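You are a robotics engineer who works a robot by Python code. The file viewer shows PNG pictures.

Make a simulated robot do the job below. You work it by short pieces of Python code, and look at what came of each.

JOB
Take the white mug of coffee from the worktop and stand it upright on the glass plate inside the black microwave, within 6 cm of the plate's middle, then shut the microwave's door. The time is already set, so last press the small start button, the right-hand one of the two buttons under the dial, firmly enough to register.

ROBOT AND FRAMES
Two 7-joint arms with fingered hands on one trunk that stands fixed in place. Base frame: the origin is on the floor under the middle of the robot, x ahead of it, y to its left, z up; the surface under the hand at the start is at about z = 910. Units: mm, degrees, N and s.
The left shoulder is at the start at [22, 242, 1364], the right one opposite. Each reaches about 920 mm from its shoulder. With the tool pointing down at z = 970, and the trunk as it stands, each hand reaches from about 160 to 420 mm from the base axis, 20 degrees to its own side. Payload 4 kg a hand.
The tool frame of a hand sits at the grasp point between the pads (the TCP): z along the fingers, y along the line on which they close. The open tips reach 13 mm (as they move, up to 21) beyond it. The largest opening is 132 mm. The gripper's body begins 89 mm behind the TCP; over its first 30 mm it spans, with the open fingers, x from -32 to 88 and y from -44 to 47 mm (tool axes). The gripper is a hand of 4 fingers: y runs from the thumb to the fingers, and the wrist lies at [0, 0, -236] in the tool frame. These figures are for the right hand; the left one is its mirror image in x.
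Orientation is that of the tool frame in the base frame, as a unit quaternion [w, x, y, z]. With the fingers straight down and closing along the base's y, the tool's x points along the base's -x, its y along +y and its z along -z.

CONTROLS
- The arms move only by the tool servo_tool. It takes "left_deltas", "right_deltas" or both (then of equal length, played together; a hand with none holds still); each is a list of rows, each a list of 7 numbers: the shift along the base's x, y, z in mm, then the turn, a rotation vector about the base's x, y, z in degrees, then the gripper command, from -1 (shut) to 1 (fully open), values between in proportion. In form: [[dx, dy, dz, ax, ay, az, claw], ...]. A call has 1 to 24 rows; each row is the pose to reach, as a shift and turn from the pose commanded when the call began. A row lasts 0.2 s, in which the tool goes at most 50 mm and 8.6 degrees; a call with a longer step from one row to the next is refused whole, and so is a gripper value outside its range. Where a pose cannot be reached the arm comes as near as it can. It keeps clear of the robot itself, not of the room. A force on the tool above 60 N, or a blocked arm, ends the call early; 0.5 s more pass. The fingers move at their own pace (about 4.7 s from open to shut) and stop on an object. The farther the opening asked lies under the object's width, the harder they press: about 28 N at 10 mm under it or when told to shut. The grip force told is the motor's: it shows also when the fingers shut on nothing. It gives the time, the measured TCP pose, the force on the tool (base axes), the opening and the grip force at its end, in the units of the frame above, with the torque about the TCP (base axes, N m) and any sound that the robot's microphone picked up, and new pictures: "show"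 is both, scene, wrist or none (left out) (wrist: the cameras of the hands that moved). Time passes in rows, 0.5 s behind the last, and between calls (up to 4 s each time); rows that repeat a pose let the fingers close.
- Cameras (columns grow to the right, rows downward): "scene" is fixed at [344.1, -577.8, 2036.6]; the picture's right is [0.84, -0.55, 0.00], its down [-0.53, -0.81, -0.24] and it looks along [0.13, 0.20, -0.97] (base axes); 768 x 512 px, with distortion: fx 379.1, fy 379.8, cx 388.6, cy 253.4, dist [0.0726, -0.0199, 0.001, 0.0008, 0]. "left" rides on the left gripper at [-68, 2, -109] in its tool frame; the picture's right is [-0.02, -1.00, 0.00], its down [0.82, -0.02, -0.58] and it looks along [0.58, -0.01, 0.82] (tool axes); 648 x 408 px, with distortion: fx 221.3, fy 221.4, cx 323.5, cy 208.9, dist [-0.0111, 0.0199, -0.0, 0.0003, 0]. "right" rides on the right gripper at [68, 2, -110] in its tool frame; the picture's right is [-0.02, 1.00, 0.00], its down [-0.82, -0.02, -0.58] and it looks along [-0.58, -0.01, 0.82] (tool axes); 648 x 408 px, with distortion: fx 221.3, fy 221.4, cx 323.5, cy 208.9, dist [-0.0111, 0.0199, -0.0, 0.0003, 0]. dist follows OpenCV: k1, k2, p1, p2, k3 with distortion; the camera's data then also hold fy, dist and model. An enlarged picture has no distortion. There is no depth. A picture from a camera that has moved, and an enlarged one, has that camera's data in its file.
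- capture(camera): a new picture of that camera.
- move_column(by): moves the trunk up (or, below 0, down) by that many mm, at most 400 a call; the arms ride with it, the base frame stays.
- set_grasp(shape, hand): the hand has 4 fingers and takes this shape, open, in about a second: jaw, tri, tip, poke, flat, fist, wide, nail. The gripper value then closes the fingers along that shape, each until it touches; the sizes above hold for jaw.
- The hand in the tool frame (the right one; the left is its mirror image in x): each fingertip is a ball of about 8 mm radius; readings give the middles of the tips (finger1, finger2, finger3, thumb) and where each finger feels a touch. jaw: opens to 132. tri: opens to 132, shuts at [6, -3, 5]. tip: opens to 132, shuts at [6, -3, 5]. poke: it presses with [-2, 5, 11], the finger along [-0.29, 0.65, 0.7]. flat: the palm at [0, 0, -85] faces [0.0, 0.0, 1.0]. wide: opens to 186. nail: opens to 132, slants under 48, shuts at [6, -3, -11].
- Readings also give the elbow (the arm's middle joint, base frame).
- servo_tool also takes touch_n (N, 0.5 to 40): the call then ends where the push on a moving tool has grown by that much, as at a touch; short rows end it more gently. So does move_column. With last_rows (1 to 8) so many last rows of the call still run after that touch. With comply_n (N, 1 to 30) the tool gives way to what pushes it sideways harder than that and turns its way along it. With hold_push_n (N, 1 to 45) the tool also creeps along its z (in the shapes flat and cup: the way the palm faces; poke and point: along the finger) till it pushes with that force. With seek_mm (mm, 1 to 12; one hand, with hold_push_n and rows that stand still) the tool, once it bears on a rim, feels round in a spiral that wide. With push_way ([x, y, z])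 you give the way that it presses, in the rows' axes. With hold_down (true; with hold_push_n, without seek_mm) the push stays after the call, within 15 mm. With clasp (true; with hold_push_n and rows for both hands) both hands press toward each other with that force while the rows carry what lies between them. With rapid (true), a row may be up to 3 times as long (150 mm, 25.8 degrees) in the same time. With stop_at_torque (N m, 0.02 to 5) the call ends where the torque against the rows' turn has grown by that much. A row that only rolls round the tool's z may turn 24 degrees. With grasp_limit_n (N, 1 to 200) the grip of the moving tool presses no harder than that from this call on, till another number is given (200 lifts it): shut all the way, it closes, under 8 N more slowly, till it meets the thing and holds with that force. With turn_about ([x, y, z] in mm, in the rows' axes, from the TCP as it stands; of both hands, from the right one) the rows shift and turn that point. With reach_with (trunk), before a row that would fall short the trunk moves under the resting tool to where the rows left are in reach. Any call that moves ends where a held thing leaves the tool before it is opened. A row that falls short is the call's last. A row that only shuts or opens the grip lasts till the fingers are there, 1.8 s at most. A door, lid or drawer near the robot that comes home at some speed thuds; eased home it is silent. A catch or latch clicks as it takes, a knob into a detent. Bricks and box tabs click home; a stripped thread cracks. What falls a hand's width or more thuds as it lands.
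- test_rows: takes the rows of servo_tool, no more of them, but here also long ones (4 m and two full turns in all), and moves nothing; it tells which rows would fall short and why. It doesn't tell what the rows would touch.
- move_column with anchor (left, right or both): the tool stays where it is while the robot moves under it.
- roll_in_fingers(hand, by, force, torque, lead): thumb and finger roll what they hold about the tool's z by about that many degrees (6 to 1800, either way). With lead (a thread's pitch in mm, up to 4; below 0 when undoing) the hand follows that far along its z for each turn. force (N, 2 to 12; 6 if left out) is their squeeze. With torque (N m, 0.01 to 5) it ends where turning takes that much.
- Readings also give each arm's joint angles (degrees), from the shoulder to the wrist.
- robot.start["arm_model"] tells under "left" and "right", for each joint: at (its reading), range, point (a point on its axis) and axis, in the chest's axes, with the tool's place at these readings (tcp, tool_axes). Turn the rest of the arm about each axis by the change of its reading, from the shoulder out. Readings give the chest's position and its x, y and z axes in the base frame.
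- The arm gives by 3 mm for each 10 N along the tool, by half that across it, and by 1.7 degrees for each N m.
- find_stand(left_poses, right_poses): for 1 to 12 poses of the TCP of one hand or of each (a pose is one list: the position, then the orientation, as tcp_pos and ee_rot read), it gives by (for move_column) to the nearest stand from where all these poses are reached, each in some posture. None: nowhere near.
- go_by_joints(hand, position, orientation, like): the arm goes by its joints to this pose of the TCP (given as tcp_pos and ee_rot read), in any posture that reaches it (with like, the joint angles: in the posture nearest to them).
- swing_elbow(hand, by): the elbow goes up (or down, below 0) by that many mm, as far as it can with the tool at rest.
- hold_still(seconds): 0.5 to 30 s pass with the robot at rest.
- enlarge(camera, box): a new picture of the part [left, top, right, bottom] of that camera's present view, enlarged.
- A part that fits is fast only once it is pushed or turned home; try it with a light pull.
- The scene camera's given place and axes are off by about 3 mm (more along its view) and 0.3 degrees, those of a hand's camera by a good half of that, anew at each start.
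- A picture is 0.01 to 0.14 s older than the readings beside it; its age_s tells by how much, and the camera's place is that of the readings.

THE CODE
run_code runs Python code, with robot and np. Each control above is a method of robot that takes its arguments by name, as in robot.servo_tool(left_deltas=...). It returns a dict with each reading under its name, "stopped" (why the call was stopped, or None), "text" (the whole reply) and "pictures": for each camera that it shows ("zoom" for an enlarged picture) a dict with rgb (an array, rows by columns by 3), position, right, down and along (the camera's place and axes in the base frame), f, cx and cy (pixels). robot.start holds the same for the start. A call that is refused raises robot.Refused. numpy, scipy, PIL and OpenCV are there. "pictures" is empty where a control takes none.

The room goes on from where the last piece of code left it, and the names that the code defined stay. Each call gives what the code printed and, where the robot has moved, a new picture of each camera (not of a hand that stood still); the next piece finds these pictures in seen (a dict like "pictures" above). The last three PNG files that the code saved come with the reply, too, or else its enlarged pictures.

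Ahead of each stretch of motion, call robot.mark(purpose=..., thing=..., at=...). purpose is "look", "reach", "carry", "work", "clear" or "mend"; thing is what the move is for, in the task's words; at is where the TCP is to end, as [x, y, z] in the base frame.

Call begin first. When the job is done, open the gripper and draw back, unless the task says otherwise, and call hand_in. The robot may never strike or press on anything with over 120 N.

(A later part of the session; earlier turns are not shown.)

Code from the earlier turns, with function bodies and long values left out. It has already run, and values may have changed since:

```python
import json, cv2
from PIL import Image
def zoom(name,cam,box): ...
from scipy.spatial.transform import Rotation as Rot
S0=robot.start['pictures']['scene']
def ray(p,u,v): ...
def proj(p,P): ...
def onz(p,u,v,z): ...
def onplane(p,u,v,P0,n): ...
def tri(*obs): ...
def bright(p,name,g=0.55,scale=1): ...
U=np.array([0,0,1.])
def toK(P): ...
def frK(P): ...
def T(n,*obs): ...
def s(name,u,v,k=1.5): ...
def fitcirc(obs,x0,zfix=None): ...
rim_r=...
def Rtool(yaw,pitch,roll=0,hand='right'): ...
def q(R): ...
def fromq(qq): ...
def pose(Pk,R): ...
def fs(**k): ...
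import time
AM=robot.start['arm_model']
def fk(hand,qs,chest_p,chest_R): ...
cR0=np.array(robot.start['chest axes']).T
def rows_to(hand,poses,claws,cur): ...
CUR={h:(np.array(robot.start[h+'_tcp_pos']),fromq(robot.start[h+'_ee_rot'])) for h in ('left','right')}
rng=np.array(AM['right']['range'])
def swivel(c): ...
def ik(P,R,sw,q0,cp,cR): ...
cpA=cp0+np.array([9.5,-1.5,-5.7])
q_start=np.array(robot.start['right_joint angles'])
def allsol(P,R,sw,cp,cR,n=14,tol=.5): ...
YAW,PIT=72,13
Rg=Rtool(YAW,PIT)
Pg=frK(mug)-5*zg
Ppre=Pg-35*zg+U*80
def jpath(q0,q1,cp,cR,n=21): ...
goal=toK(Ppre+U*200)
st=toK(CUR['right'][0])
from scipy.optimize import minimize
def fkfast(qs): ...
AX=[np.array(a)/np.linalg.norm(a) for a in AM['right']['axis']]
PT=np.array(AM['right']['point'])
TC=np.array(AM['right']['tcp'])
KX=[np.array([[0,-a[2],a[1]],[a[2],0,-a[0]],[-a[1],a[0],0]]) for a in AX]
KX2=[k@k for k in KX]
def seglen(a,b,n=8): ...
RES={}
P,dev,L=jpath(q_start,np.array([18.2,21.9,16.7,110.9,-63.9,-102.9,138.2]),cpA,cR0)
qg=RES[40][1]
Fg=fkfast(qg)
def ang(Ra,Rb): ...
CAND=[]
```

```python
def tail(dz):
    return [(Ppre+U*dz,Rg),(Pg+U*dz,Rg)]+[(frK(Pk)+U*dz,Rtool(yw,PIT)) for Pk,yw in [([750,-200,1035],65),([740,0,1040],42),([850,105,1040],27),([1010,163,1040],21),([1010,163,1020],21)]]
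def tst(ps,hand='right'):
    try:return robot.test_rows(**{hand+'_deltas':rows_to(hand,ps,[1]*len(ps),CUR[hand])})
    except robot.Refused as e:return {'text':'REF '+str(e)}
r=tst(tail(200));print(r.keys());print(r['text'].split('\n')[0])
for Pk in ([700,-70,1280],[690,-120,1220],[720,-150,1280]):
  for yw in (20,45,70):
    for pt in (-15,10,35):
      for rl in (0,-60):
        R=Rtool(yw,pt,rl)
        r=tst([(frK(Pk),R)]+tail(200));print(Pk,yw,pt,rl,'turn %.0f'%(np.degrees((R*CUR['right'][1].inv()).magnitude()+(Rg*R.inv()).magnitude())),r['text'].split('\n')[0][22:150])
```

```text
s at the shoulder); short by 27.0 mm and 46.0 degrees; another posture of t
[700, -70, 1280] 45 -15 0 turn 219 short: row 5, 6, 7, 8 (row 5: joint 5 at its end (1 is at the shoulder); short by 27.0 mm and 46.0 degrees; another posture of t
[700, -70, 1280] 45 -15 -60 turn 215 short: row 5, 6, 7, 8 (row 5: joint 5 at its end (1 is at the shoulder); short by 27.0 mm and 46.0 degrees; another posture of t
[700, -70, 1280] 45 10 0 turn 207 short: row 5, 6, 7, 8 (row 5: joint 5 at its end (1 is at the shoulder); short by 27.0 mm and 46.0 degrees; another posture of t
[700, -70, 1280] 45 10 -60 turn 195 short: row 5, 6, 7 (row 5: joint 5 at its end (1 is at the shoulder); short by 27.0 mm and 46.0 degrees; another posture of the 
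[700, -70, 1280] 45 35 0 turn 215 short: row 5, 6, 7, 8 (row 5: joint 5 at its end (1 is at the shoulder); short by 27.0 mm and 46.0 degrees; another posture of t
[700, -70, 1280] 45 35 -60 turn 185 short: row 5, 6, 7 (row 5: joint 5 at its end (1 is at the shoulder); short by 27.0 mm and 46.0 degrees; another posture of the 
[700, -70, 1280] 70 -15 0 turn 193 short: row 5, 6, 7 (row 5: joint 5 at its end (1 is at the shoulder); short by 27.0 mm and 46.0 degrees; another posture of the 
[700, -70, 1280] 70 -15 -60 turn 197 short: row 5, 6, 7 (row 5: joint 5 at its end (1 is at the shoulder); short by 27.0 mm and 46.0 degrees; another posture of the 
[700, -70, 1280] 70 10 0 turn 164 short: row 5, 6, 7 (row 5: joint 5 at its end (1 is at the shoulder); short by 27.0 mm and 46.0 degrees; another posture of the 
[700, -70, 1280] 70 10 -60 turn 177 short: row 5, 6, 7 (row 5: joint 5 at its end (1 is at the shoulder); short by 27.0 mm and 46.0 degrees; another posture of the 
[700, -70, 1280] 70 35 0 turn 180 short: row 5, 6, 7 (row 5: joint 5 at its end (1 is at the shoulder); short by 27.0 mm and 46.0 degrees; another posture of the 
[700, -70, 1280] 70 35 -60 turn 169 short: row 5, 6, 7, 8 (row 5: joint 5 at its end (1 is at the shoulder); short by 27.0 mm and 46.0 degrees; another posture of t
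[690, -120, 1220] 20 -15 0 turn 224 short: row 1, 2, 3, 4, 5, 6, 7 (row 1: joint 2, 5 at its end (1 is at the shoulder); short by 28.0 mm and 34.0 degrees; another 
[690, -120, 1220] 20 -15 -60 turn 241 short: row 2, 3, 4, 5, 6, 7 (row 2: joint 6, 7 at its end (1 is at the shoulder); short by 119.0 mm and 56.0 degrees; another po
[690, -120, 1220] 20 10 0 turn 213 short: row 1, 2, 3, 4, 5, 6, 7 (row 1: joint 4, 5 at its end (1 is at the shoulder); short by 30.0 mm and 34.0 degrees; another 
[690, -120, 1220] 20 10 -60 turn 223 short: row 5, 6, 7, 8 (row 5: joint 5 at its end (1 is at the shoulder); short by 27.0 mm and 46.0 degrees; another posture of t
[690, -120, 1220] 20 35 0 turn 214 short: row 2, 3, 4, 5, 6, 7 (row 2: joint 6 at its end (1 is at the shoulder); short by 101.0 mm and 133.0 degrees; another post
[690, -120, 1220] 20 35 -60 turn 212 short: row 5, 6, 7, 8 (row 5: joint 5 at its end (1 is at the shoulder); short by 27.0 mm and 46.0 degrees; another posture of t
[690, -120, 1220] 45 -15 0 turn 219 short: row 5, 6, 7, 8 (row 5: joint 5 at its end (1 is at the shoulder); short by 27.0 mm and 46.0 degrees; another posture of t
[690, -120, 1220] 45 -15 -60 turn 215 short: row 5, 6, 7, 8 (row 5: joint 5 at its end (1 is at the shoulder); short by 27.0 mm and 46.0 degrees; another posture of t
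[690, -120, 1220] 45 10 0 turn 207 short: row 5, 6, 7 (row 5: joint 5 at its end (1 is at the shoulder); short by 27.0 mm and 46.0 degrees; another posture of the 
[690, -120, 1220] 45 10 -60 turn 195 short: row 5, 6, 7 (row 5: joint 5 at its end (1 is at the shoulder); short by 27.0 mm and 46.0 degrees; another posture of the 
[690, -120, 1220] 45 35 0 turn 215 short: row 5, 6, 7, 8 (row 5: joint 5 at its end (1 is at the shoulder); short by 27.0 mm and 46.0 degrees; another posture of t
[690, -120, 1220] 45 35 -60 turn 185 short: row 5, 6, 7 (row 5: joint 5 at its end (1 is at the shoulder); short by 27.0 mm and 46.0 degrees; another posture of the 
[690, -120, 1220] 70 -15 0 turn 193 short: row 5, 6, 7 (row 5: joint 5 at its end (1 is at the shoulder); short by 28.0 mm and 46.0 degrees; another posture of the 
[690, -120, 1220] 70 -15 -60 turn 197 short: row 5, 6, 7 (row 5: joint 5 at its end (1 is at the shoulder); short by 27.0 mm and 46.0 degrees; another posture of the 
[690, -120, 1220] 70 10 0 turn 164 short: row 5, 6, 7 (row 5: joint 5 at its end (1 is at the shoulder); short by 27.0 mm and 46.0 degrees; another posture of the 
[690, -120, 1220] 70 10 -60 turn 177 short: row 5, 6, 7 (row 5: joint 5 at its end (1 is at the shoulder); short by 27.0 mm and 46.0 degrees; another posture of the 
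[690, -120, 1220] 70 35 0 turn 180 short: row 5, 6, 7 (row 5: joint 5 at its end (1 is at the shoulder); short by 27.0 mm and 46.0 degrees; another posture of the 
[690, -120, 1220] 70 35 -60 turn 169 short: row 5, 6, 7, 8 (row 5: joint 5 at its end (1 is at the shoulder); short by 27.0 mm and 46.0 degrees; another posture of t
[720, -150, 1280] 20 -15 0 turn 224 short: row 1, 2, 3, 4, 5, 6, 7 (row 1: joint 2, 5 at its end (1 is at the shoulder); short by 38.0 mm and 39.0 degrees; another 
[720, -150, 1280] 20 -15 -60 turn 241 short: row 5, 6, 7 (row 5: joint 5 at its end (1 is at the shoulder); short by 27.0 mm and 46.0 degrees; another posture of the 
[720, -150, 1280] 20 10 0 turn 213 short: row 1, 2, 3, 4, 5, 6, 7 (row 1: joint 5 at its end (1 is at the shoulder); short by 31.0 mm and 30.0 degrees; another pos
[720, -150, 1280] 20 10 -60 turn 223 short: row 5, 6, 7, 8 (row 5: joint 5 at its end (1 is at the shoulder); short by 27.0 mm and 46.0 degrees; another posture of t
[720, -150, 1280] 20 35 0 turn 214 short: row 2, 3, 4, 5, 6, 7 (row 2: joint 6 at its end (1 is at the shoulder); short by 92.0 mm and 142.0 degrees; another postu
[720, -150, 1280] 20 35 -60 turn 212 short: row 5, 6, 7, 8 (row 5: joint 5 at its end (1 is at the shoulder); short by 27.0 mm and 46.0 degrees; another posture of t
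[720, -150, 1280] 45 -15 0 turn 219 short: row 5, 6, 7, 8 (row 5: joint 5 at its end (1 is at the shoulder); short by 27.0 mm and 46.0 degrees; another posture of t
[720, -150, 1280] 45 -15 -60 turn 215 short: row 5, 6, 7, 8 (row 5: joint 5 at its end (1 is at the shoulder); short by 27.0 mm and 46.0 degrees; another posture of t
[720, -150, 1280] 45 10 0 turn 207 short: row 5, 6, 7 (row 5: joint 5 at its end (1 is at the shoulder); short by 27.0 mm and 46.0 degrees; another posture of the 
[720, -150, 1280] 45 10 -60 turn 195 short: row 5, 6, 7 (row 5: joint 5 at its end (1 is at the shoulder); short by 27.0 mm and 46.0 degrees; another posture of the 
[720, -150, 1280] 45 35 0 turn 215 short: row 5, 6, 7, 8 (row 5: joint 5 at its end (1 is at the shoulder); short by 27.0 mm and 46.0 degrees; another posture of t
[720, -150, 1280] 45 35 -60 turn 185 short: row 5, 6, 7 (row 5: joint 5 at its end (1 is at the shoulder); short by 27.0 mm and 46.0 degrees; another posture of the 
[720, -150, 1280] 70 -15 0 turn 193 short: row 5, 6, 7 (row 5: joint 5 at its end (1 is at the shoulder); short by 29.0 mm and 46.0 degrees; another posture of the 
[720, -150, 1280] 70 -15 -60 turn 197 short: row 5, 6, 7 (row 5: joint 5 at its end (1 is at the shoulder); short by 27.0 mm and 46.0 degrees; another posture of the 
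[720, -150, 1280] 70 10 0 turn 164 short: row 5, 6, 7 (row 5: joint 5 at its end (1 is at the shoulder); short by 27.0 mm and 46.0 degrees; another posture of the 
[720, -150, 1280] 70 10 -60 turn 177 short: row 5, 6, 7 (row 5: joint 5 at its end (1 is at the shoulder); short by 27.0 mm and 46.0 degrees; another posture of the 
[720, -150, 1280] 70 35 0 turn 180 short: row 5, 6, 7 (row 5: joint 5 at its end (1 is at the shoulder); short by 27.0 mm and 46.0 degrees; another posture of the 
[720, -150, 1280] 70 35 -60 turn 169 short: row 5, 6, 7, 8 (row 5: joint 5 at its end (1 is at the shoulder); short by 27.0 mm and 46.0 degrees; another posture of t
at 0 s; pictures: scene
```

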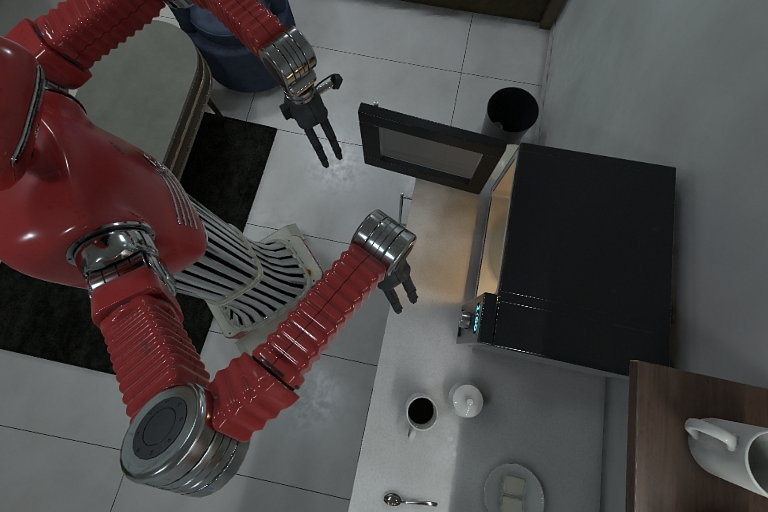

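```python
def show(vs):
    for a,b in zip(vs[:-1],vs[1:]):
        print(' seg to',b,np.array(seglen(a,b)),'dev %.0f'%jpath(a,b,cpA,cR0,9)[1])
        for t in np.linspace(0,1,4)[1:]:
            p_,R_,c=fk('right',a+(b-a)*t,cpA,cR0);z_=toK(R_[:,2]);print('     ',toK(p_),'wr',toK(c[5]),'el',toK(c[3]),'sw %.0f yaw %.0f pitch %.0f'%(swivel(c),np.degrees(np.arctan2(z_[1],z_[0])),-np.degrees(np.arcsin(z_[2]))))
bd=[(-55,20),(20,125),(-20,100),(40,132),(-60,150),(-100,80),(-150,150)]
qg=ik(Ppre+U*200,Rg,55,np.array([-25,65,72,50,120,-97,12.]),cpA,cR0)[0]
def cost2(v):
    a=seglen(q_start,v,6);b=seglen(v,qg,6);return a[0]+b[0]+2*(a[1]+b[1])+.2*(np.linalg.norm(v-q_start)+np.linalg.norm(v-qg))
t0=time.time()
r=minimize(cost2,np.array([-35,70,50,125,90,-20,60.]),bounds=bd,method='L-BFGS-B',options=dict(maxiter=80,eps=1e-3));print('two',r.fun);show([q_start,r.x,qg]);V2=r.x
def cost3(v):
    vs=[q_start,v[:7],v[7:],qg];c=0
    for a,b in zip(vs[:-1],vs[1:]):
        l=seglen(a,b,5);c+=l[0]+2*l[1]+.2*np.linalg.norm(a-b)
    return c
r=minimize(cost3,np.array([-30,100,30,125,-30,5,80.,-40,70,60,115,120,-20,20]),bounds=bd+bd,method='L-BFGS-B',options=dict(maxiter=80,eps=1e-3));print('three',r.fun);show([q_start,r.x[:7],r.x[7:],qg]);V3=r.x
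for j6m,j5m in ((-15,45),(-20,70)):
    def cost(v):
        a=seglen(q_start,v);F=fkfast(v);return a[0]+np.linalg.norm(F[0]-Fg[0])+2*(a[1]+ang(F[1],Fg[1]))+.2*(np.linalg.norm(v-q_start)+np.linalg.norm(v-qg))
    r=minimize(cost,np.array([-35,90,40,120,j5m+5,j6m-2,70.]),bounds=bd[:4]+[(j5m,150),(-100,j6m),(-150,150)],method='L-BFGS-B',options=dict(maxiter=80,eps=1e-3))
    F=fkfast(r.x);print('joint+servo',r.fun,np.linalg.norm(F[0]-Fg[0]),ang(F[1],Fg[1]));show([q_start,r.x]);CAND.append(r.x)
print(time.time()-t0)
```

```text
two 1533.9234325129657
 seg to [-55.   50.6  62.8 116.6 113.2 -21.9  27.6] [749.1 202.5] dev 227
      [ 533.7  149.9 1382.5] wr [ 627.5  -64.9 1413.1] el [ 477.9 -356.6 1411.8] sw 95 yaw 114 pitch 7
      [ 726.3   34.1 1408.3] wr [ 621.1 -163.4 1332.3] el [ 417.7 -417.3 1291.6] sw 79 yaw 62 pitch -19
      [ 716.7 -124.9 1252. ] wr [ 565.8 -304.9 1278.8] el [ 285.6 -468.6 1232.2] sw 72 yaw 50 pitch 7
 seg to [-38.5  66.7  72.3  49.1 133.2 -93.4   9.2] [259.1  36.6] dev 57
      [ 774.1 -209.6 1219.6] wr [ 638.4 -389.2 1291.8] el [ 322.5 -457.6 1237.1] sw 68 yaw 53 pitch 18
      [ 783.5 -285.4 1221.8] wr [ 677.5 -480.2 1303.7] el [ 356.2 -445.7 1248.3] sw 62 yaw 61 pitch 20
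      [ 755.  -346.1 1250. ] wr [ 683.8 -565.1 1303.2] el [ 385.8 -433.6 1265.4] sw 55 yaw 72 pitch 13
three 1142.2984007858818
 seg to [  4.   89.1 -20.  101.7 -43.9   1.1 150. ] [219.2 116.5] dev 30
      [ 659.6   27.2 1234.4] wr [ 650.1  -90.  1439.4] el [ 457.  -350.3 1488.7] sw 111 yaw 85 pitch 60
      [ 719.6   59.3 1215. ] wr [ 665.7 -127.  1350.1] el [ 462.3 -374.9 1418.5] sw 105 yaw 74 pitch 35
      [ 778.9   59.9 1185.7] wr [ 659.5 -132.6 1253.1] el [ 464.4 -379.7 1344.6] sw 100 yaw 58 pitch 17
 seg to [-54.2  80.3  41.  103.3 139.6  -3.5 -16. ] [62.2 24. ] dev 8
      [ 779.9   56.8 1184.4] wr [ 655.1 -135.  1243.6] el [ 459.3 -384.  1328.1] sw 98 yaw 57 pitch 15
      [ 782.    34.8 1177.6] wr [ 651.8 -152.7 1238.9] el [ 446.6 -396.  1317.4] sw 96 yaw 55 pitch 15
      [ 781.5    5.4 1185.7] wr [ 649.6 -182.1 1243.3] el [ 428.9 -412.9 1317.4] sw 95 yaw 55 pitch 14
 seg to [-38.5  66.7  72.3  49.1 133.2 -93.4   9.2] [398.8  46.6] dev 76
      [ 834.9 -100.1 1230. ] wr [ 714.8 -291.2 1300.3] el [ 414.5 -422.6 1303.3] sw 83 yaw 58 pitch 17
      [ 826.6 -229.5 1253.9] wr [ 725.2 -429.7 1328.2] el [ 400.1 -429.7 1285.9] sw 69 yaw 63 pitch 18
      [ 755.  -346.1 1250. ] wr [ 683.8 -565.1 1303.2] el [ 385.8 -433.6 1265.4] sw 55 yaw 72 pitch 13
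joint+servo 1221.652119085181 382.70517592139004 52.75194739335819
 seg to [ -2.3 125.  -20.  122.4  45.  -15.  116.7] [372.9 144.8] dev 153
      [ 557.9   93.1 1275. ] wr [ 605.4  -45.9 1460.2] el [ 442.5 -315.5 1551.3] sw 122 yaw 109 pitch 52
      [ 620.1  130.3 1292.4] wr [ 592.5  -70.8 1413.6] el [ 436.5 -323.8 1551.6] sw 127 yaw 82 pitch 31
      [ 698.5   31.2 1219.5] wr [ 573.2  -99.5 1371.5] el [ 429.7 -332.8 1551.7] sw 131 yaw 46 pitch 40
joint+servo 1409.2371305792942 477.3958556026051 0.018084453359343847
 seg to [-34.2  68.1  30.3 131.   70.  -20.   92.4] [490.1 187.4] dev 162
      [ 501.5  142.6 1308.8] wr [ 601.1  -46.6 1409.7] el [ 476.1 -347.6 1445.6] sw 103 yaw 118 pitch 25
      [ 580.   157.7 1357.3] wr [ 568.3  -77.1 1332.5] el [ 458.6 -385.9 1339.1] sw 89 yaw 87 pitch -6
      [ 593.1  102.4 1224.6] wr [ 521.9 -116.7 1277.8] el [ 397.7 -418.5 1247.4] sw 77 yaw 72 pitch 13
3.0991103649139404
at 0 s; pictures: none, as the robot has not moved
```

```python
def pen(a,b):
    c=0
    for t in np.linspace(0,1,4):
        P=toK(cR0@fkfast(a+(b-a)*t)[0]+cpA);c+=max(0,P[0]-725)**2+max(0,1170-P[2])**2
    return c*.2
def cost4(v):
    vs=[q_start,v[:7],v[7:]];c=0
    for a,b in zip(vs[:-1],vs[1:]):
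        l=seglen(a,b,6);c+=l[0]+2*l[1]+.15*np.linalg.norm(a-b)+pen(a,b)
    F=fkfast(v[7:]);return c+np.linalg.norm(F[0]-Fg[0])+2*ang(F[1],Fg[1])+.15*np.linalg.norm(v[7:]-qg)
OPT=[]
for j2r in ((102,130),(40,78)):
    b1=[(-55,20),j2r,(-20,100),(40,130),(-80,150),(3,60),(-150,155)]
    b2=[(-50,20),(30,72),(-20,100),(40,130),(95,140),(-100,-16),(-150,150)]
    r=minimize(cost4,np.array([-20,np.mean(j2r),10,120,-40,5,130.,-40,65,55,115,120,-20,20]),bounds=b1+b2,method='L-BFGS-B',options=dict(maxiter=150,eps=1e-3))
    F=fkfast(r.x[7:]);print(r.fun,'rest',np.linalg.norm(F[0]-Fg[0]),ang(F[1],Fg[1]));show([q_start,r.x[:7],r.x[7:],qg]);OPT.append(r.x)
```

```text
1101.1337247858144 rest 380.9075359294882 17.441370555035707
 seg to [ -0.3 102.  -20.  112.2 -38.5   3.  155. ] [176.9 108.3] dev 31
      [ 629.6   30.4 1228.6] wr [ 630.7  -70.7 1442.3] el [ 453.9 -337.9 1511.6] sw 115 yaw 91 pitch 65
      [ 660.8   69.9 1208.7] wr [ 632.9 -102.1 1368.4] el [ 458.  -360.9 1468.2] sw 114 yaw 81 pitch 43
      [ 704.    76.  1190.9] wr [ 619.2 -119.6 1293.1] el [ 460.6 -376.  1421.9] sw 112 yaw 67 pitch 26
 seg to [-43.9  72.   37.7 111.2 113.4 -16.   32.6] [124.6  53.5] dev 32
      [ 713.9  104.1 1204.7] wr [ 615.1  -99.7 1272.1] el [ 466.5 -377.6 1362.5] sw 101 yaw 64 pitch 17
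      [ 725.1   77.2 1187.3] wr [ 615.5 -119.8 1258.1] el [ 445.9 -395.5 1310.3] sw 91 yaw 61 pitch 17
      [ 713.7   27.9 1190.6] wr [ 615.9 -178.1 1252.9] el [ 402.2 -425.5 1276.8] sw 85 yaw 65 pitch 15
 seg to [-38.5  66.7  72.3  49.1 133.2 -93.4   9.2] [420.5  32.9] dev 78
      [ 798.2 -100.4 1196.5] wr [ 694.1 -289.1 1293.7] el [ 397.8 -427.9 1273.6] sw 77 yaw 61 pitch 24
      [ 807.6 -232.6 1221.4] wr [ 716.6 -428.2 1318. ] el [ 392.3 -430.6 1269.9] sw 66 yaw 65 pitch 24
      [ 755.  -346.1 1250. ] wr [ 683.8 -565.1 1303.2] el [ 385.8 -433.6 1265.4] sw 55 yaw 72 pitch 13
1132.4222773373792 rest 332.17767386731356 25.599954621254263
 seg to [-14.9  78.    1.2 110.  -52.8   3.  155. ] [205.6 119. ] dev 33
      [ 633.2   47.8 1213.8] wr [ 638.3  -71.9 1417.6] el [ 468.7 -348.2 1465.7] sw 107 yaw 92 pitch 60
      [ 662.6   97.2 1190.9] wr [ 637.7 -100.9 1317.4] el [ 467.8 -375.6 1373.5] sw 98 yaw 83 pitch 32
      [ 702.8  100.9 1173.7] wr [ 611.2 -112.2 1219.3] el [ 445.4 -388.2 1280.7] sw 90 yaw 67 pitch 11
 seg to [-50.   59.3  46.3 119.1  95.  -16.   39.4] [155.3  44.8] dev 32
      [ 720.7   68.4 1198. ] wr [ 597.8 -132.4 1219.6] el [ 418.4 -404.5 1254.5] sw 84 yaw 59 pitch 5
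      [ 725.5   16.2 1188. ] wr [ 584.8 -169.8 1226.3] el [ 381.7 -426.8 1239.9] sw 80 yaw 53 pitch 9
      [ 693.6  -24.8 1192.2] wr [ 568.7 -219.1 1242.1] el [ 337.9 -451.9 1240.1] sw 78 yaw 57 pitch 12
 seg to [-38.5  66.7  72.3  49.1 133.2 -93.4   9.2] [385.6  47.3] dev 86
      [ 783.5 -151.7 1166.6] wr [ 658.4 -321.5 1273.3] el [ 356.  -445.2 1246.8] sw 73 yaw 54 pitch 27
      [ 795.9 -261.3 1192.2] wr [ 696.4 -445.3 1302.3] el [ 372.  -439.1 1255.3] sw 65 yaw 62 pitch 28
      [ 755.  -346.1 1250. ] wr [ 683.8 -565.1 1303.2] el [ 385.8 -433.6 1265.4] sw 55 yaw 72 pitch 13
at 0 s; pictures: none, as the robot has not moved
```

```python
def pen(a,b):
    c=0
    for t in np.linspace(0,1,4):
        P=toK(cR0@fkfast(a+(b-a)*t)[0]+cpA);c+=max(0,P[0]-730)**2+max(0,1240-P[2])**2
    return c*.2
b1=[(-55,20),(102,130),(-30,100),(40,130),(-80,150),(4,60),(-150,155)]
b2=[(-50,20),(30,74),(-20,100),(40,130),(95,135),(-100,-16),(-150,150)]
r=minimize(cost4,OPT[0],bounds=b1+b2,method='L-BFGS-B',options=dict(maxiter=200,eps=1e-3))
F=fkfast(r.x[7:]);print(r.fun,'rest',np.linalg.norm(F[0]-Fg[0]),ang(F[1],Fg[1]));show([q_start,r.x[:7],r.x[7:],qg]);VV=r.x
```

```text
1105.2474137323477 rest 391.12662870659204 16.039733677196107
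 seg to [ 15.2 102.  -30.  113.8 -31.8   4.  155. ] [160.2 115.1] dev 32
      [ 626.8   26.1 1245.5] wr [ 627.6  -82.8 1455.4] el [ 444.5 -348.3 1514. ] sw 114 yaw 90 pitch 63
      [ 658.5   65.9 1243.7] wr [ 628.2 -116.9 1390.5] el [ 444.2 -376.2 1470. ] sw 111 yaw 81 pitch 38
      [ 703.5   76.6 1239.8] wr [ 615.6 -126.5 1322.9] el [ 447.9 -390.  1422.4] sw 108 yaw 67 pitch 21
 seg to [-38.5  74.   37.1 110.2 117.  -16.   33.7] [131.7  49.2] dev 44
      [ 714.9  114.5 1258. ] wr [ 616.7  -95.  1306.6] el [ 465.3 -378.8 1369.8] sw 99 yaw 65 pitch 12
      [ 730.1   95.  1239.9] wr [ 621.8 -108.6 1292. ] el [ 453.5 -388.7 1317.4] sw 89 yaw 62 pitch 13
      [ 725.2   43.8 1239.7] wr [ 627.7 -167.  1283.8] el [ 415.3 -416.7 1281.8] sw 82 yaw 65 pitch 11
 seg to [-38.5  66.7  72.3  49.1 133.2 -93.4   9.2] [429.5  30.4] dev 77
      [ 805.4  -86.8 1233.1] wr [ 700.9 -282.4 1315. ] el [ 406.8 -422.  1276.6] sw 74 yaw 62 pitch 20
      [ 811.6 -225.5 1239.4] wr [ 720.  -425.  1326.9] el [ 397.  -427.7 1271.1] sw 65 yaw 65 pitch 22
      [ 755.  -346.1 1250. ] wr [ 683.8 -565.1 1303.2] el [ 385.8 -433.6 1265.4] sw 55 yaw 72 pitch 13
at 0 s; pictures: none, as the robot has not moved
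```

```python
cRA=CUR['right'][1].as_matrix()@Rot.from_matrix(np.array(AM['right']['tool_axes']).T).as_matrix().T
cpC=CUR['right'][0]-cRA@TC
LAST=robot.start
def rep(r,hands=('right',)):
    global LAST;LAST=r
    print('t',r['time_s'],'stopped',r['stopped'],'chest',r['chest position'],r['chest axes'][0])
    for h in hands:
        R=fromq(r[h+'_ee_rot']);z_=toK(R.apply([0,0,1]));y_=R.apply([0,1,0])
        print(' ',h,'K',toK(r[h+'_tcp_pos']),'yaw %.1f pitch %.1f roll %.1f'%(np.degrees(np.arctan2(z_[1],z_[0])),-np.degrees(np.arcsin(np.clip(z_[2],-1,1))),np.degrees(np.arcsin(y_[2]))),'F(K)',toK(r[h+'_contact_force']),'M',r[h+'_moment'],'w',r[h+'_gripper_width'],'grip',r[h+'_finger_force'])
        print('   q',r[h+'_joint angles'],'elbow K',toK(r[h+'_elbow']))
    ex={k:v for k,v in r.items() if k not in robot.start and k!='pictures'}
    if ex:print('  extra',ex)
def gojoints(v):
    P,R,_=fk('right',v,cpC,cRA);R=Rot.from_matrix(R)
    r=robot.go_by_joints(hand='right',position=[float(a) for a in P],orientation=q(R),like=[float(a) for a in v])
    CUR['right']=(P,R);rep(r);return r
robot.mark(purpose='reach',thing='white mug of coffee',at=[float(a) for a in Pg])
r=gojoints(VV[:7])
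if np.abs(np.array(r['right_joint angles'])-VV[:7]).max()<25 and not r['stopped']:
    r=gojoints(VV[7:])
    print(tst(tail(200))['text'])
```

```text
t 3.5 stopped None chest [13.6, 0.1, 1364.1] [0.9999, -0.0006, -0.0159]
  right K [ 703.1   75.3 1238.7] yaw 66.5 pitch 21.3 roll 54.2 F(K) [-0.4 -0.1  0. ] M [0.01, 0.03, 0.02] w 132.0 grip 0.1
   q [13.4, 102.7, -28.9, 113.8, -24.2, 3.5, 147.7] elbow K [ 439.8 -391.4 1429.7]
t 8.6 stopped None chest [13.8, 0.0, 1363.8] [0.9999, -0.0003, -0.0161]
  right K [ 725.6   42.7 1238.3] yaw 65.0 pitch 11.2 roll 15.4 F(K) [-0.3  0.1  1.8] M [-0.03, 0.01, -0.01] w 132.0 grip 0.0
   q [-34.6, 72.3, 34.9, 110.2, 112.4, -17.9, 37.0] elbow K [ 406.7 -420.9 1276. ]
every row is in reach
right fingertips at the last pose, as now bent (base frame): [[810.0, -667.0, 1236.0], [802.0, -664.0, 1201.0], [862.0, -529.0, 1201.0], [870.0, -532.0, 1236.0]]
at 9 s; pictures: scene, right
```

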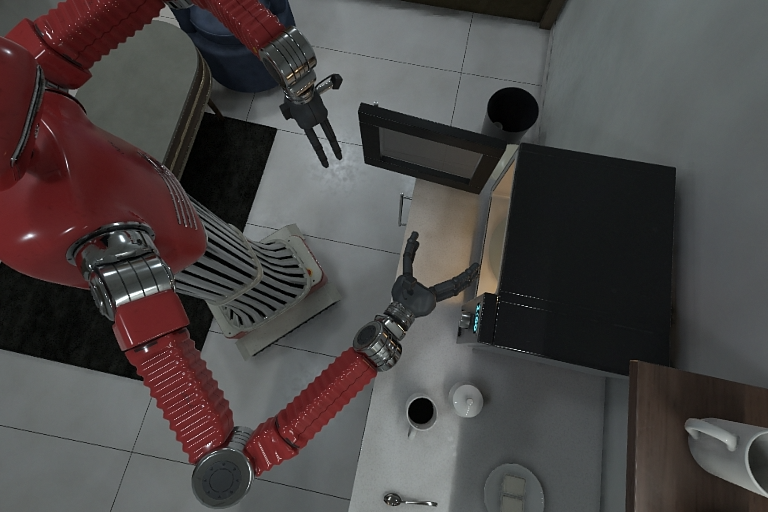

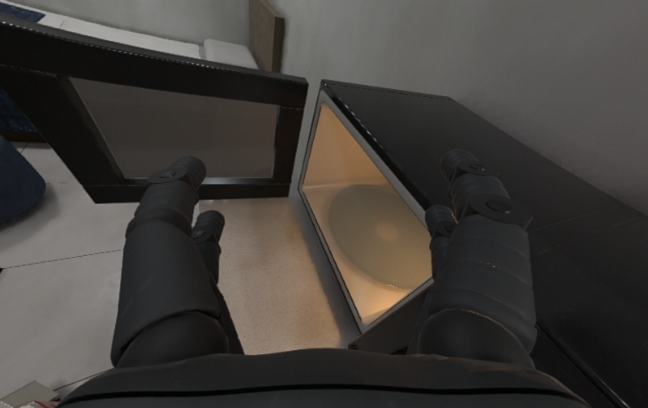

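```python
R1=seen['right']
def overlay(p,polys,name,scale=1.5,g=.7):
    im=p['rgb'].astype(float)/255;im=((im/np.percentile(im,99.5)).clip(0,1)**g*255).astype(np.uint8)
    im=cv2.resize(im,None,fx=scale,fy=scale,interpolation=cv2.INTER_CUBIC)
    for pl in polys:
        uv=(proj(p,frK(pl))+.5)*scale-.5
        for u,v in uv:
            if abs(u)<5000 and abs(v)<5000:cv2.circle(im,(int(round(u)),int(round(v))),1,(0,255,0),-1)
    Image.fromarray(im).save(name)
def circ(a,b,r,z,n=48):return np.array([[a+r*np.cos(t),b+r*np.sin(t),z] for t in np.linspace(0,2*np.pi,n,endpoint=False)])
def poly(pts,n=12):
    pts=np.array(pts,float);return np.concatenate([np.linspace(pts[i],pts[(i+1)%len(pts)],n) for i in range(len(pts))])
MODEL=[circ(1031,170,150,966),np.array([[1031,170,966]]),poly([[868,3,950],[868,340,950],[868,340,1174],[868,3,1174]]),poly([[834,337,928],[834,337,1199],[466,368,1199],[466,368,928]])]
overlay(zoom('r1_cav','right',[270,70,480,350]),MODEL,'a.png',2)
overlay(zoom('r1_door','right',[0,10,330,220]),MODEL,'b.png')
```

```text
r1_cav (411, 648, 3) 324.4 248.5 203.6
r1_door (411, 648, 3) 434.5 619.5 388.7
at 9 s; pictures: a.png, b.png
```

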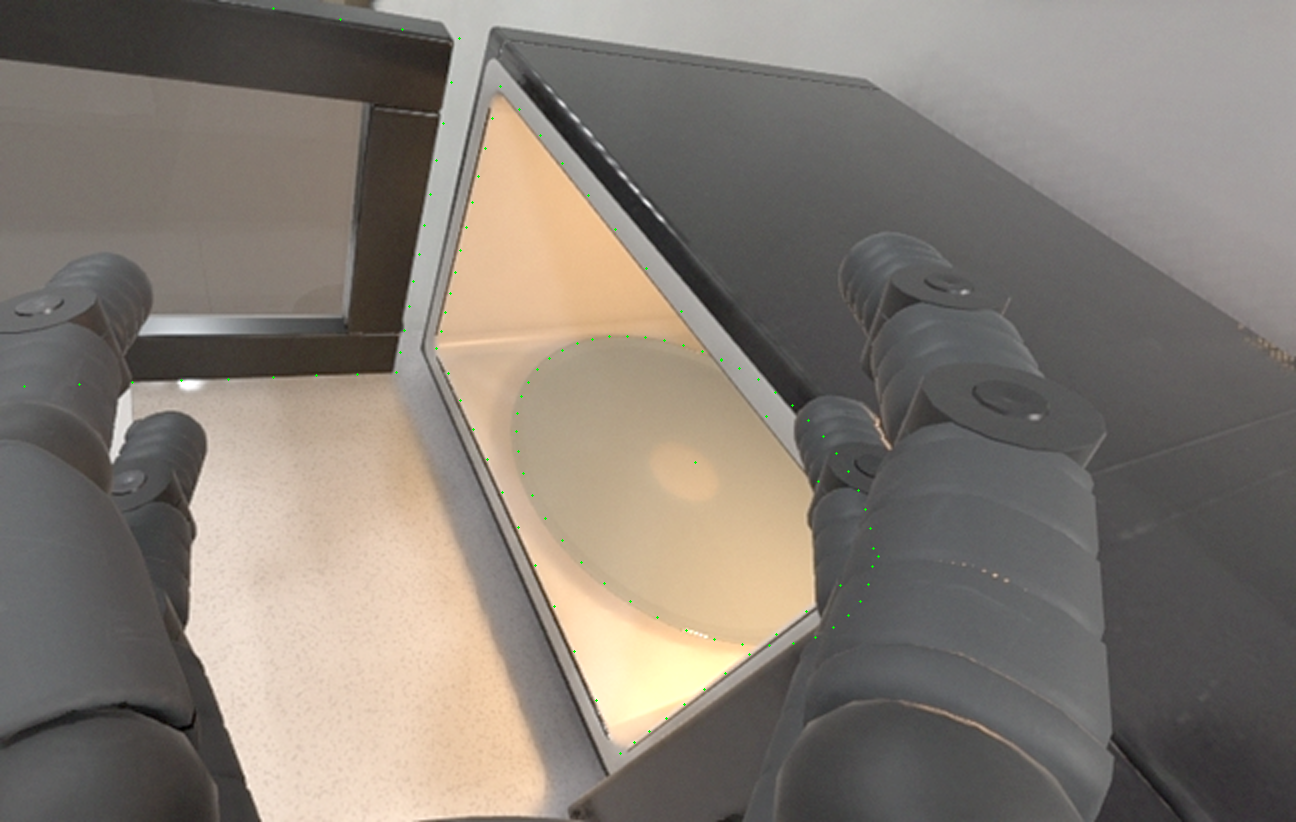

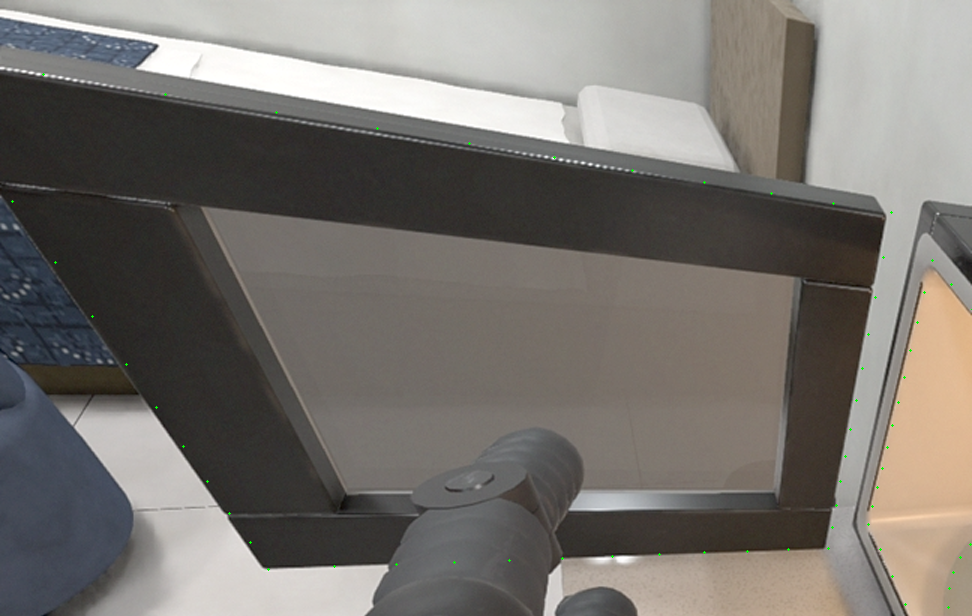

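```python
from scipy.interpolate import PchipInterpolator, CubicSpline
from scipy.spatial.transform import Slerp
def meas(hand='right',r=None):
    r=r or LAST;return (np.array(r[hand+'_tcp_pos'],float),fromq(r[hand+'_ee_rot']))
def ease(n,acc=.3,dec=.3):
    t=np.linspace(0,1,2001);v=np.ones_like(t)
    if acc>0:v=np.minimum(v,np.where(t<acc,np.sin(np.pi/2*t/acc)**1.5,1))
    if dec>0:v=np.minimum(v,np.where(t>1-dec,np.abs(np.sin(np.pi/2*(1-t)/dec))**1.5,1))
    c=np.cumsum(np.nan_to_num(v,nan=1));c=(c-c[0])/(c[-1]-c[0]);return np.interp(np.arange(1,n+1)/n,t,c)
def path(cur,wps,n,acc=.3,dec=.3):
    ps=[cur]+list(wps);P=np.array([toK(p[0]) for p in ps]);Rm=ps[len(ps)//2][1]
    W=np.array([(p[1]*Rm.inv()).as_rotvec() for p in ps])
    d=np.hypot(np.linalg.norm(np.diff(P,axis=0),axis=1),200*np.linalg.norm(np.diff(W,axis=0),axis=1))+1e-6
    u=np.r_[0,np.cumsum(d)];f=PchipInterpolator(u,np.c_[P,W])
    uu=np.linspace(0,u[-1],600);X=f(uu);sl=np.r_[0,np.cumsum(np.hypot(np.linalg.norm(np.diff(X[:,:3],axis=0),axis=1),200*np.linalg.norm(np.diff(X[:,3:],axis=0),axis=1)))]
    with np.errstate(invalid='ignore'):e=ease(n,acc,dec)
    X=f(np.interp(e*sl[-1],sl,uu))
    return [(frK(x[:3]),Rot.from_rotvec(x[3:])*Rm) for x in X]
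def steps(cur,ps):
    a=[cur]+ps;return max(np.linalg.norm(a[i+1][0]-a[i][0]) for i in range(len(ps))),max(np.degrees((a[i+1][1]*a[i][1].inv()).magnitude()) for i in range(len(ps)))
def claw(w):return w/66-1
def go(ps,claws,hand='right',**kw):
    if np.isscalar(claws):claws=[claws]*len(ps)
    r=robot.servo_tool(**{hand+'_deltas':rows_to(hand,ps,claws,CUR[hand])},**kw);rep(r,(hand,))
    CUR[hand]=ps[-1] if not r['stopped'] else meas(hand,r)
    return r
ps=path(CUR['right'],[(Ppre+U*202,Rg)],13);print(steps(CUR['right'],ps),tst(ps)['text'])
r=go(ps,claw(112))
if not r['stopped']:
    RA=robot.capture(camera='right')['pictures']['right']
    r=robot.move_column(by=-200);rep(r,('right','left'));print(r['text'][:200])
    CUR={h:meas(h) for h in ('left','right')}
```

```text
(np.float64(40.9481857524798), np.float64(1.660886056869717)) every row is in reach
right fingertips at the last pose, as now bent (base frame): [[334.0, -839.0, 1268.0], [326.0, -843.0, 1233.0], [259.0, -711.0, 1233.0], [266.0, -708.0, 1268.0]]
t 12.2 stopped None chest [13.6, -0.1, 1364.0] [0.9999, -0.0002, -0.0159]
  right K [ 754.3 -345.5 1253.4] yaw 71.9 pitch 13.1 roll 0.2 F(K) [0.2 1.3 0.4] M [0.02, 0.02, 0.0] w 107.8 grip 0.0
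   q [-36.8, 66.1, 72.7, 49.5, 131.7, -93.8, 9.5] elbow K [ 377.2 -442.3 1267.1]
  extra {"right joints allow a turn about the tool's z of": [170.0, -180.0]}
t 15.3 stopped None chest [30.6, -0.8, 1163.0] [0.9961, -0.0001, -0.0887]
  right K [ 754.1 -345.5 1052.8] yaw 71.8 pitch 12.9 roll 0.1 F(K) [ 0.1 -0.4 -0.5] M [0.0, 0.04, -0.02] w 107.8 grip 0.0
   q [-2.3, 62.0, 80.4, 49.8, 99.8, -109.7, 16.8] elbow K [ 419.2 -385.9 1024.4]
  left K [ 384.2  274.  1036.1] yaw 179.8 pitch 89.8 roll 0.1 F(K) [ 0.2 -0.2 -0.8] M [-0.02, -0.02, 0.02] w 132.0 grip 0.1
   q [104.2, 4.6, -82.9, 87.1, -81.2, 98.2, -6.3] elbow K [ 108.4  445.5 1227.5]
time_s: 15.3
left_tcp_pos: [465.7, -76.3, 1036.1]
left_ee_rot: [-0.001, 0.0, 1.0, 0.001]
left_contact_force: [0.0, -0.3, -0.8]
left_moment: [-0.02, -0.02, 0.02]
left_gripper_width: 132.0
left_finger_f
at 15 s; pictures: scene, right, left
```

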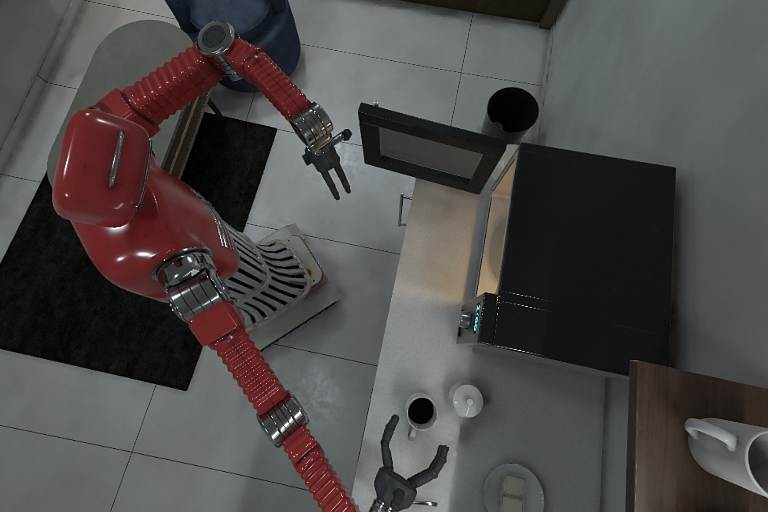

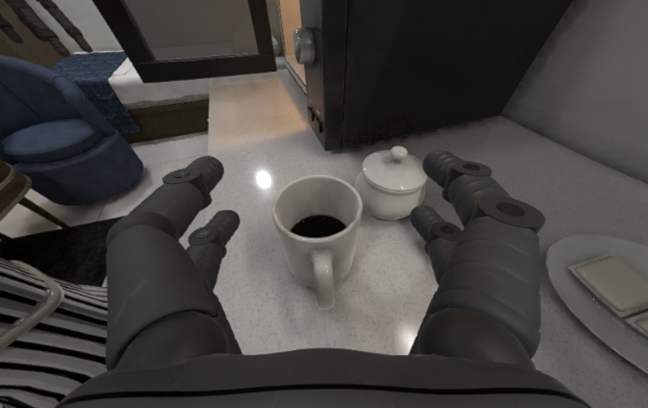

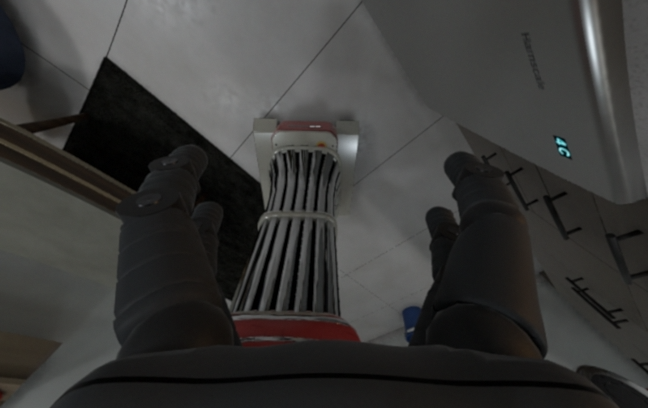

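```python
R2=seen['right'];print(LAST['right_fingertips'])
MUG=[circ(767,-309,40.3,1000),circ(767,-309,38.5,909)]
overlay(zoom('r2_mug','right',[220,150,440,325]),MUG,'a.png',2)
P,R=meas()
hand_pts=[toK(P+R.apply([[x,y,z] for x in (18,) for y in range(-80,81,10) for z in (0,-40,-70,-85)]))]
overlay(zoom('s2_mug','scene',[350,385,490,512]),MUG+hand_pts,'b.png',2,.6)
```

```text
[[17.9, 63.9, 4.8], [-17.7, 64.1, 5.1], [-17.9, -63.7, 4.5], [18.5, -64.8, 5.1]]
r2_mug (411, 648, 3) 518.6 308.7 138.1
s2_mug (512, 768, 3) 1603.8 253.3 -548.0
at 15 s; pictures: a.png, b.png
```

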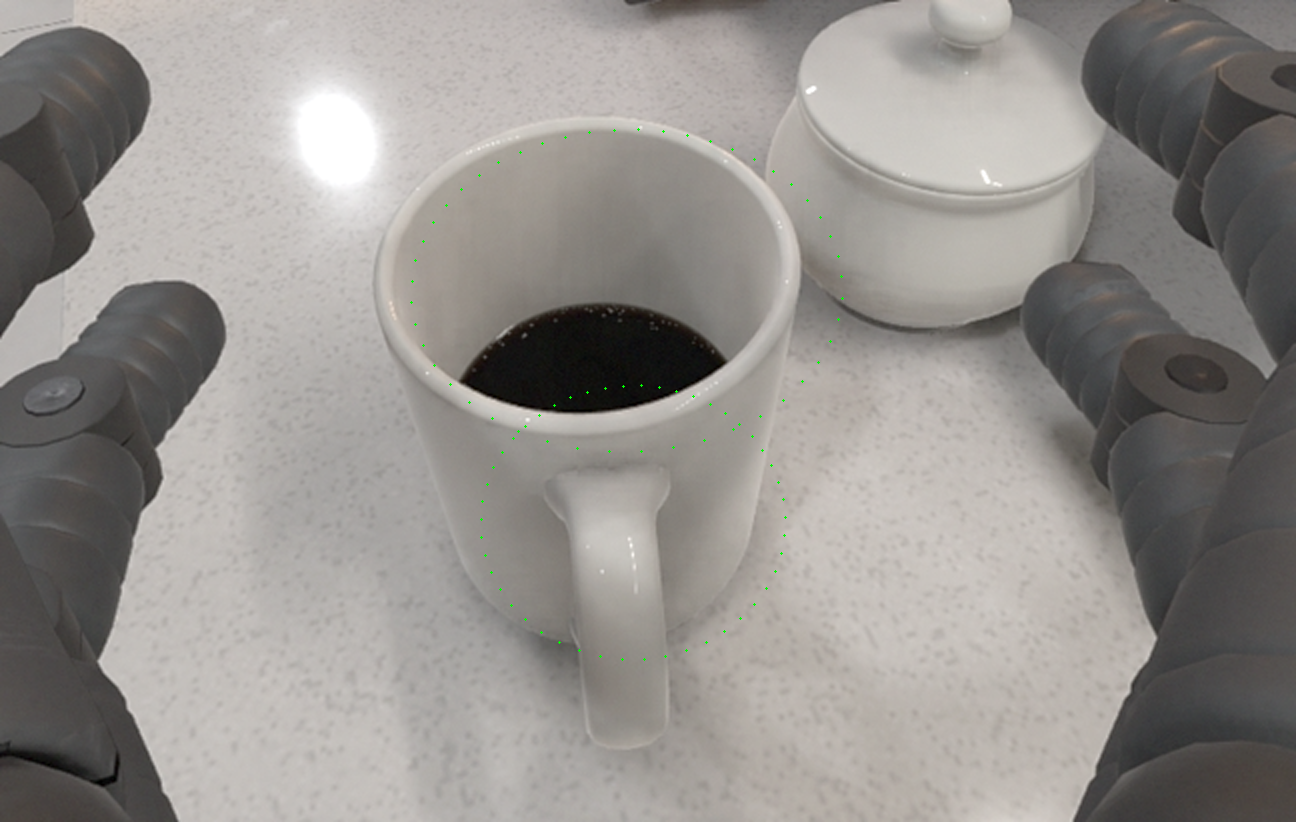

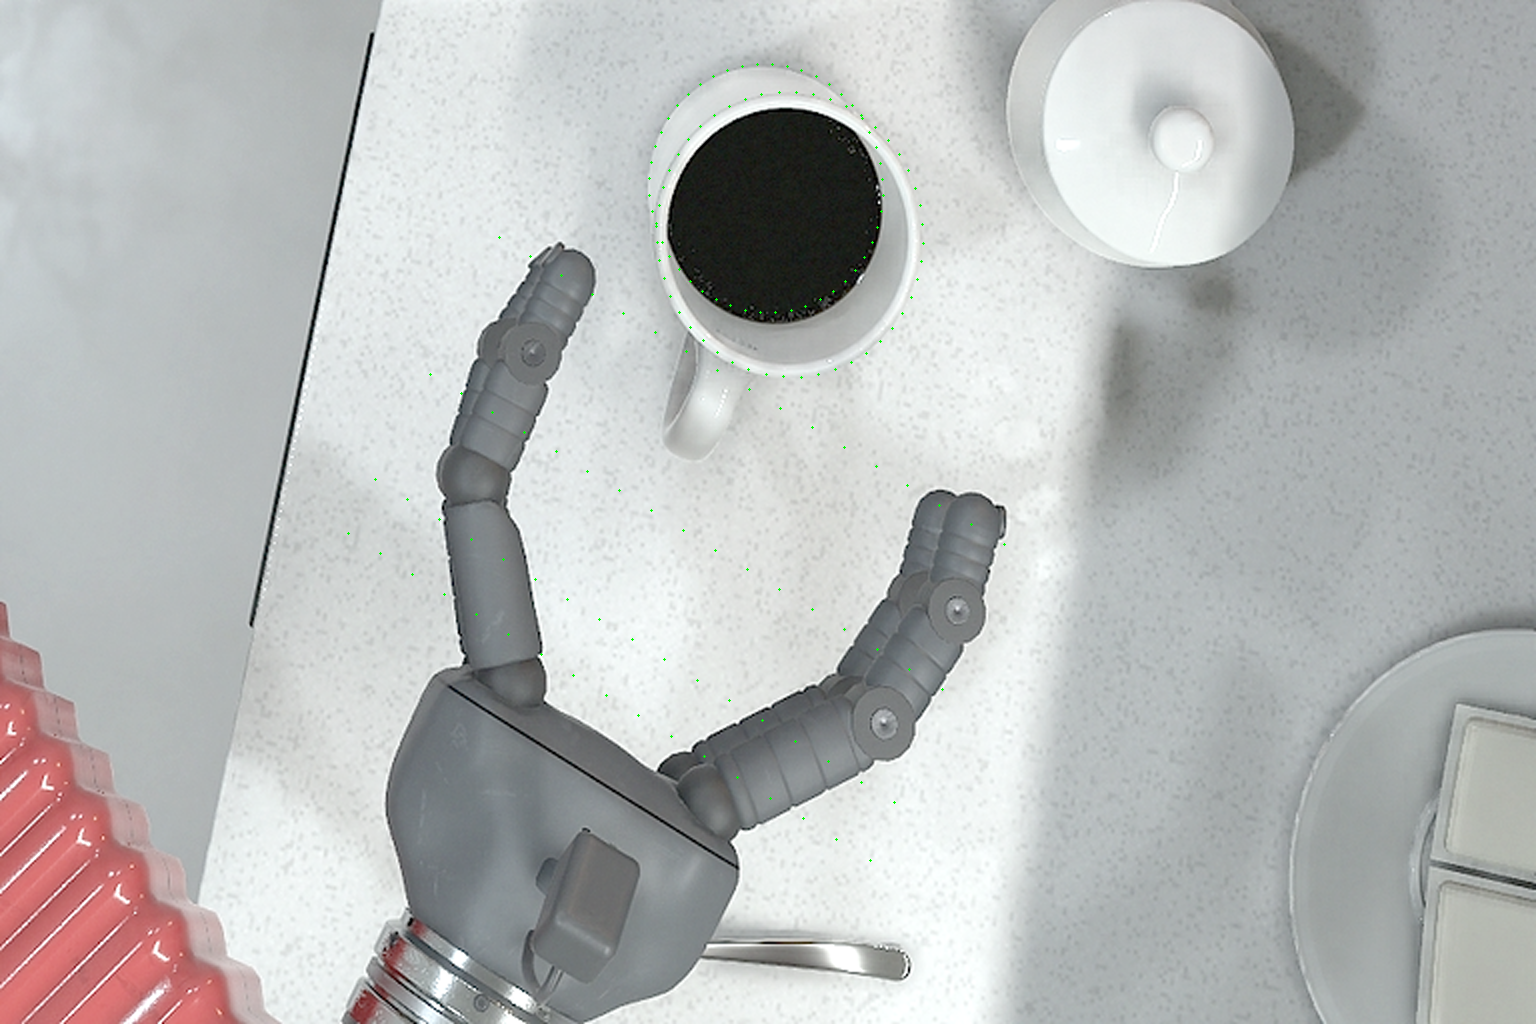

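```python
rim2=[s('r2_mug',u,v,2) for u,v in [(595,116),(373,285),(802,270),(580,433),(450,160),(735,158),(420,382),(750,372)]]
bot2=[s('r2_mug',u,v,2) for u,v in [(460,555),(500,610),(550,636),(700,615),(745,555)]]
for z in (995,1000,1005):print(z,fitcirc(rim2,[760,-305,40,1000],z))
for z in (908,915):print(z,fitcirc(bot2,[760,-305,40,1000],z))
print('with first view',fitcirc(rim2+rim_r,[760,-305,40,1000]))
P,R=meas()
for uv,tp in (((570,275),[18.5,-64.3,5]),((970,517),[18,64,5])):
    X=P+R.apply(tp);print('scene offset',toK(onz(*s('s2_mug',*uv,2),X[2])-X))
overlay(RA,[circ(761,-305.5,39.8,1000),circ(761,-305.5,38,909)],'a.png',2)
```

```text
995 (array([ 762.3, -298.5,   42. , 1000. ]), np.float64(0.4785140864762454))
1000 (array([ 761.2, -303. ,   40.6, 1000. ]), np.float64(0.4625737515403756))
1005 (array([ 760. , -307.5,   39.2, 1000. ]), np.float64(0.44662987877536153))
908 (array([ 761.4, -302.9,   38.8, 1000. ]), np.float64(0.38956640699318257))
915 (array([ 760.4, -306.8,   37.7, 1000. ]), np.float64(0.3780597373024932))
with first view (array([ 763.3, -306. ,   40.1, 1003.8]), np.float64(3.8055532415433575))
scene offset [ 5.  -5.8  0. ]
scene offset [ 3.7 -5.   0. ]
at 15 s; pictures: a.png
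```

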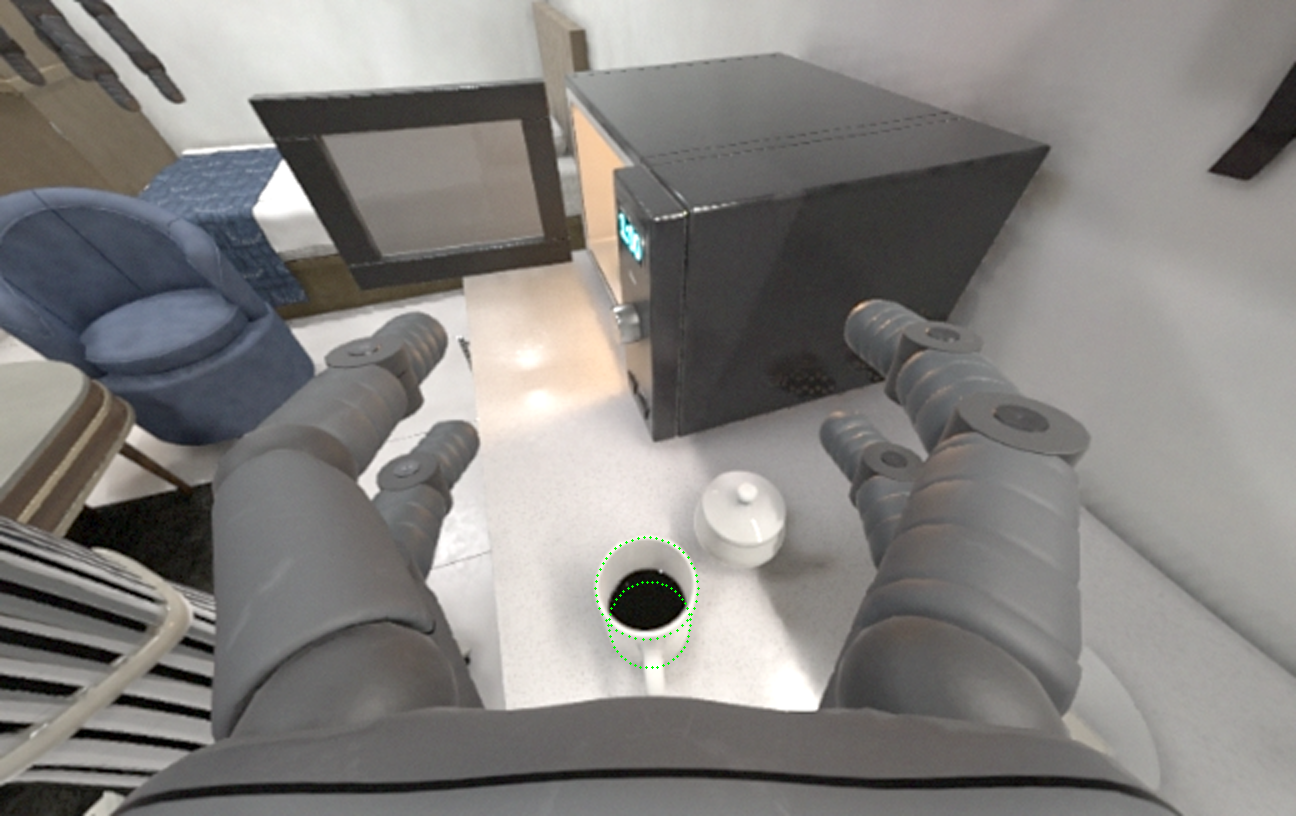

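```python
mug=np.array([761.5,-304.5,961.])
PIT=12;Rg=Rtool(72,PIT);zg=Rg.apply([0,0,1]);Pg=frK(mug)-4*zg
ps=path(CUR['right'],[(Pg-16*zg+U*22,Rg),(Pg,Rg)],8,.3,.5);print(steps(CUR['right'],ps))
t=tst(ps+tail(0)[2:])['text'];print(t)
if t.startswith('every'):
    robot.mark(purpose='reach',thing='white mug of coffee',at=[float(a) for a in Pg])
    r=go(ps,list(np.linspace(claw(112),claw(104),len(ps))))
```

```text
(np.float64(19.258855270927477), np.float64(0.30816690846142064))
every row is in reach
right fingertips at the last pose, as now bent (base frame): [[814.0, -659.0, 1036.0], [807.0, -656.0, 1000.0], [858.0, -539.0, 1001.0], [865.0, -542.0, 1036.0]]
t 17.2 stopped None chest [30.8, -0.8, 1162.7] [0.996, -0.0001, -0.0891]
  right K [ 760.8 -309.2  959.8] yaw 72.1 pitch 12.2 roll 0.0 F(K) [-0.2  0.5  0.1] M [-0.02, -0.02, -0.01] w 103.6 grip 0.1
   q [-3.2, 53.8, 71.0, 51.6, 103.5, -102.2, 8.8] elbow K [ 402.3 -367.   979.3]
  extra {"right joints allow a turn about the tool's z of": [170.0, -180.0]}
at 17 s; pictures: scene, right
```

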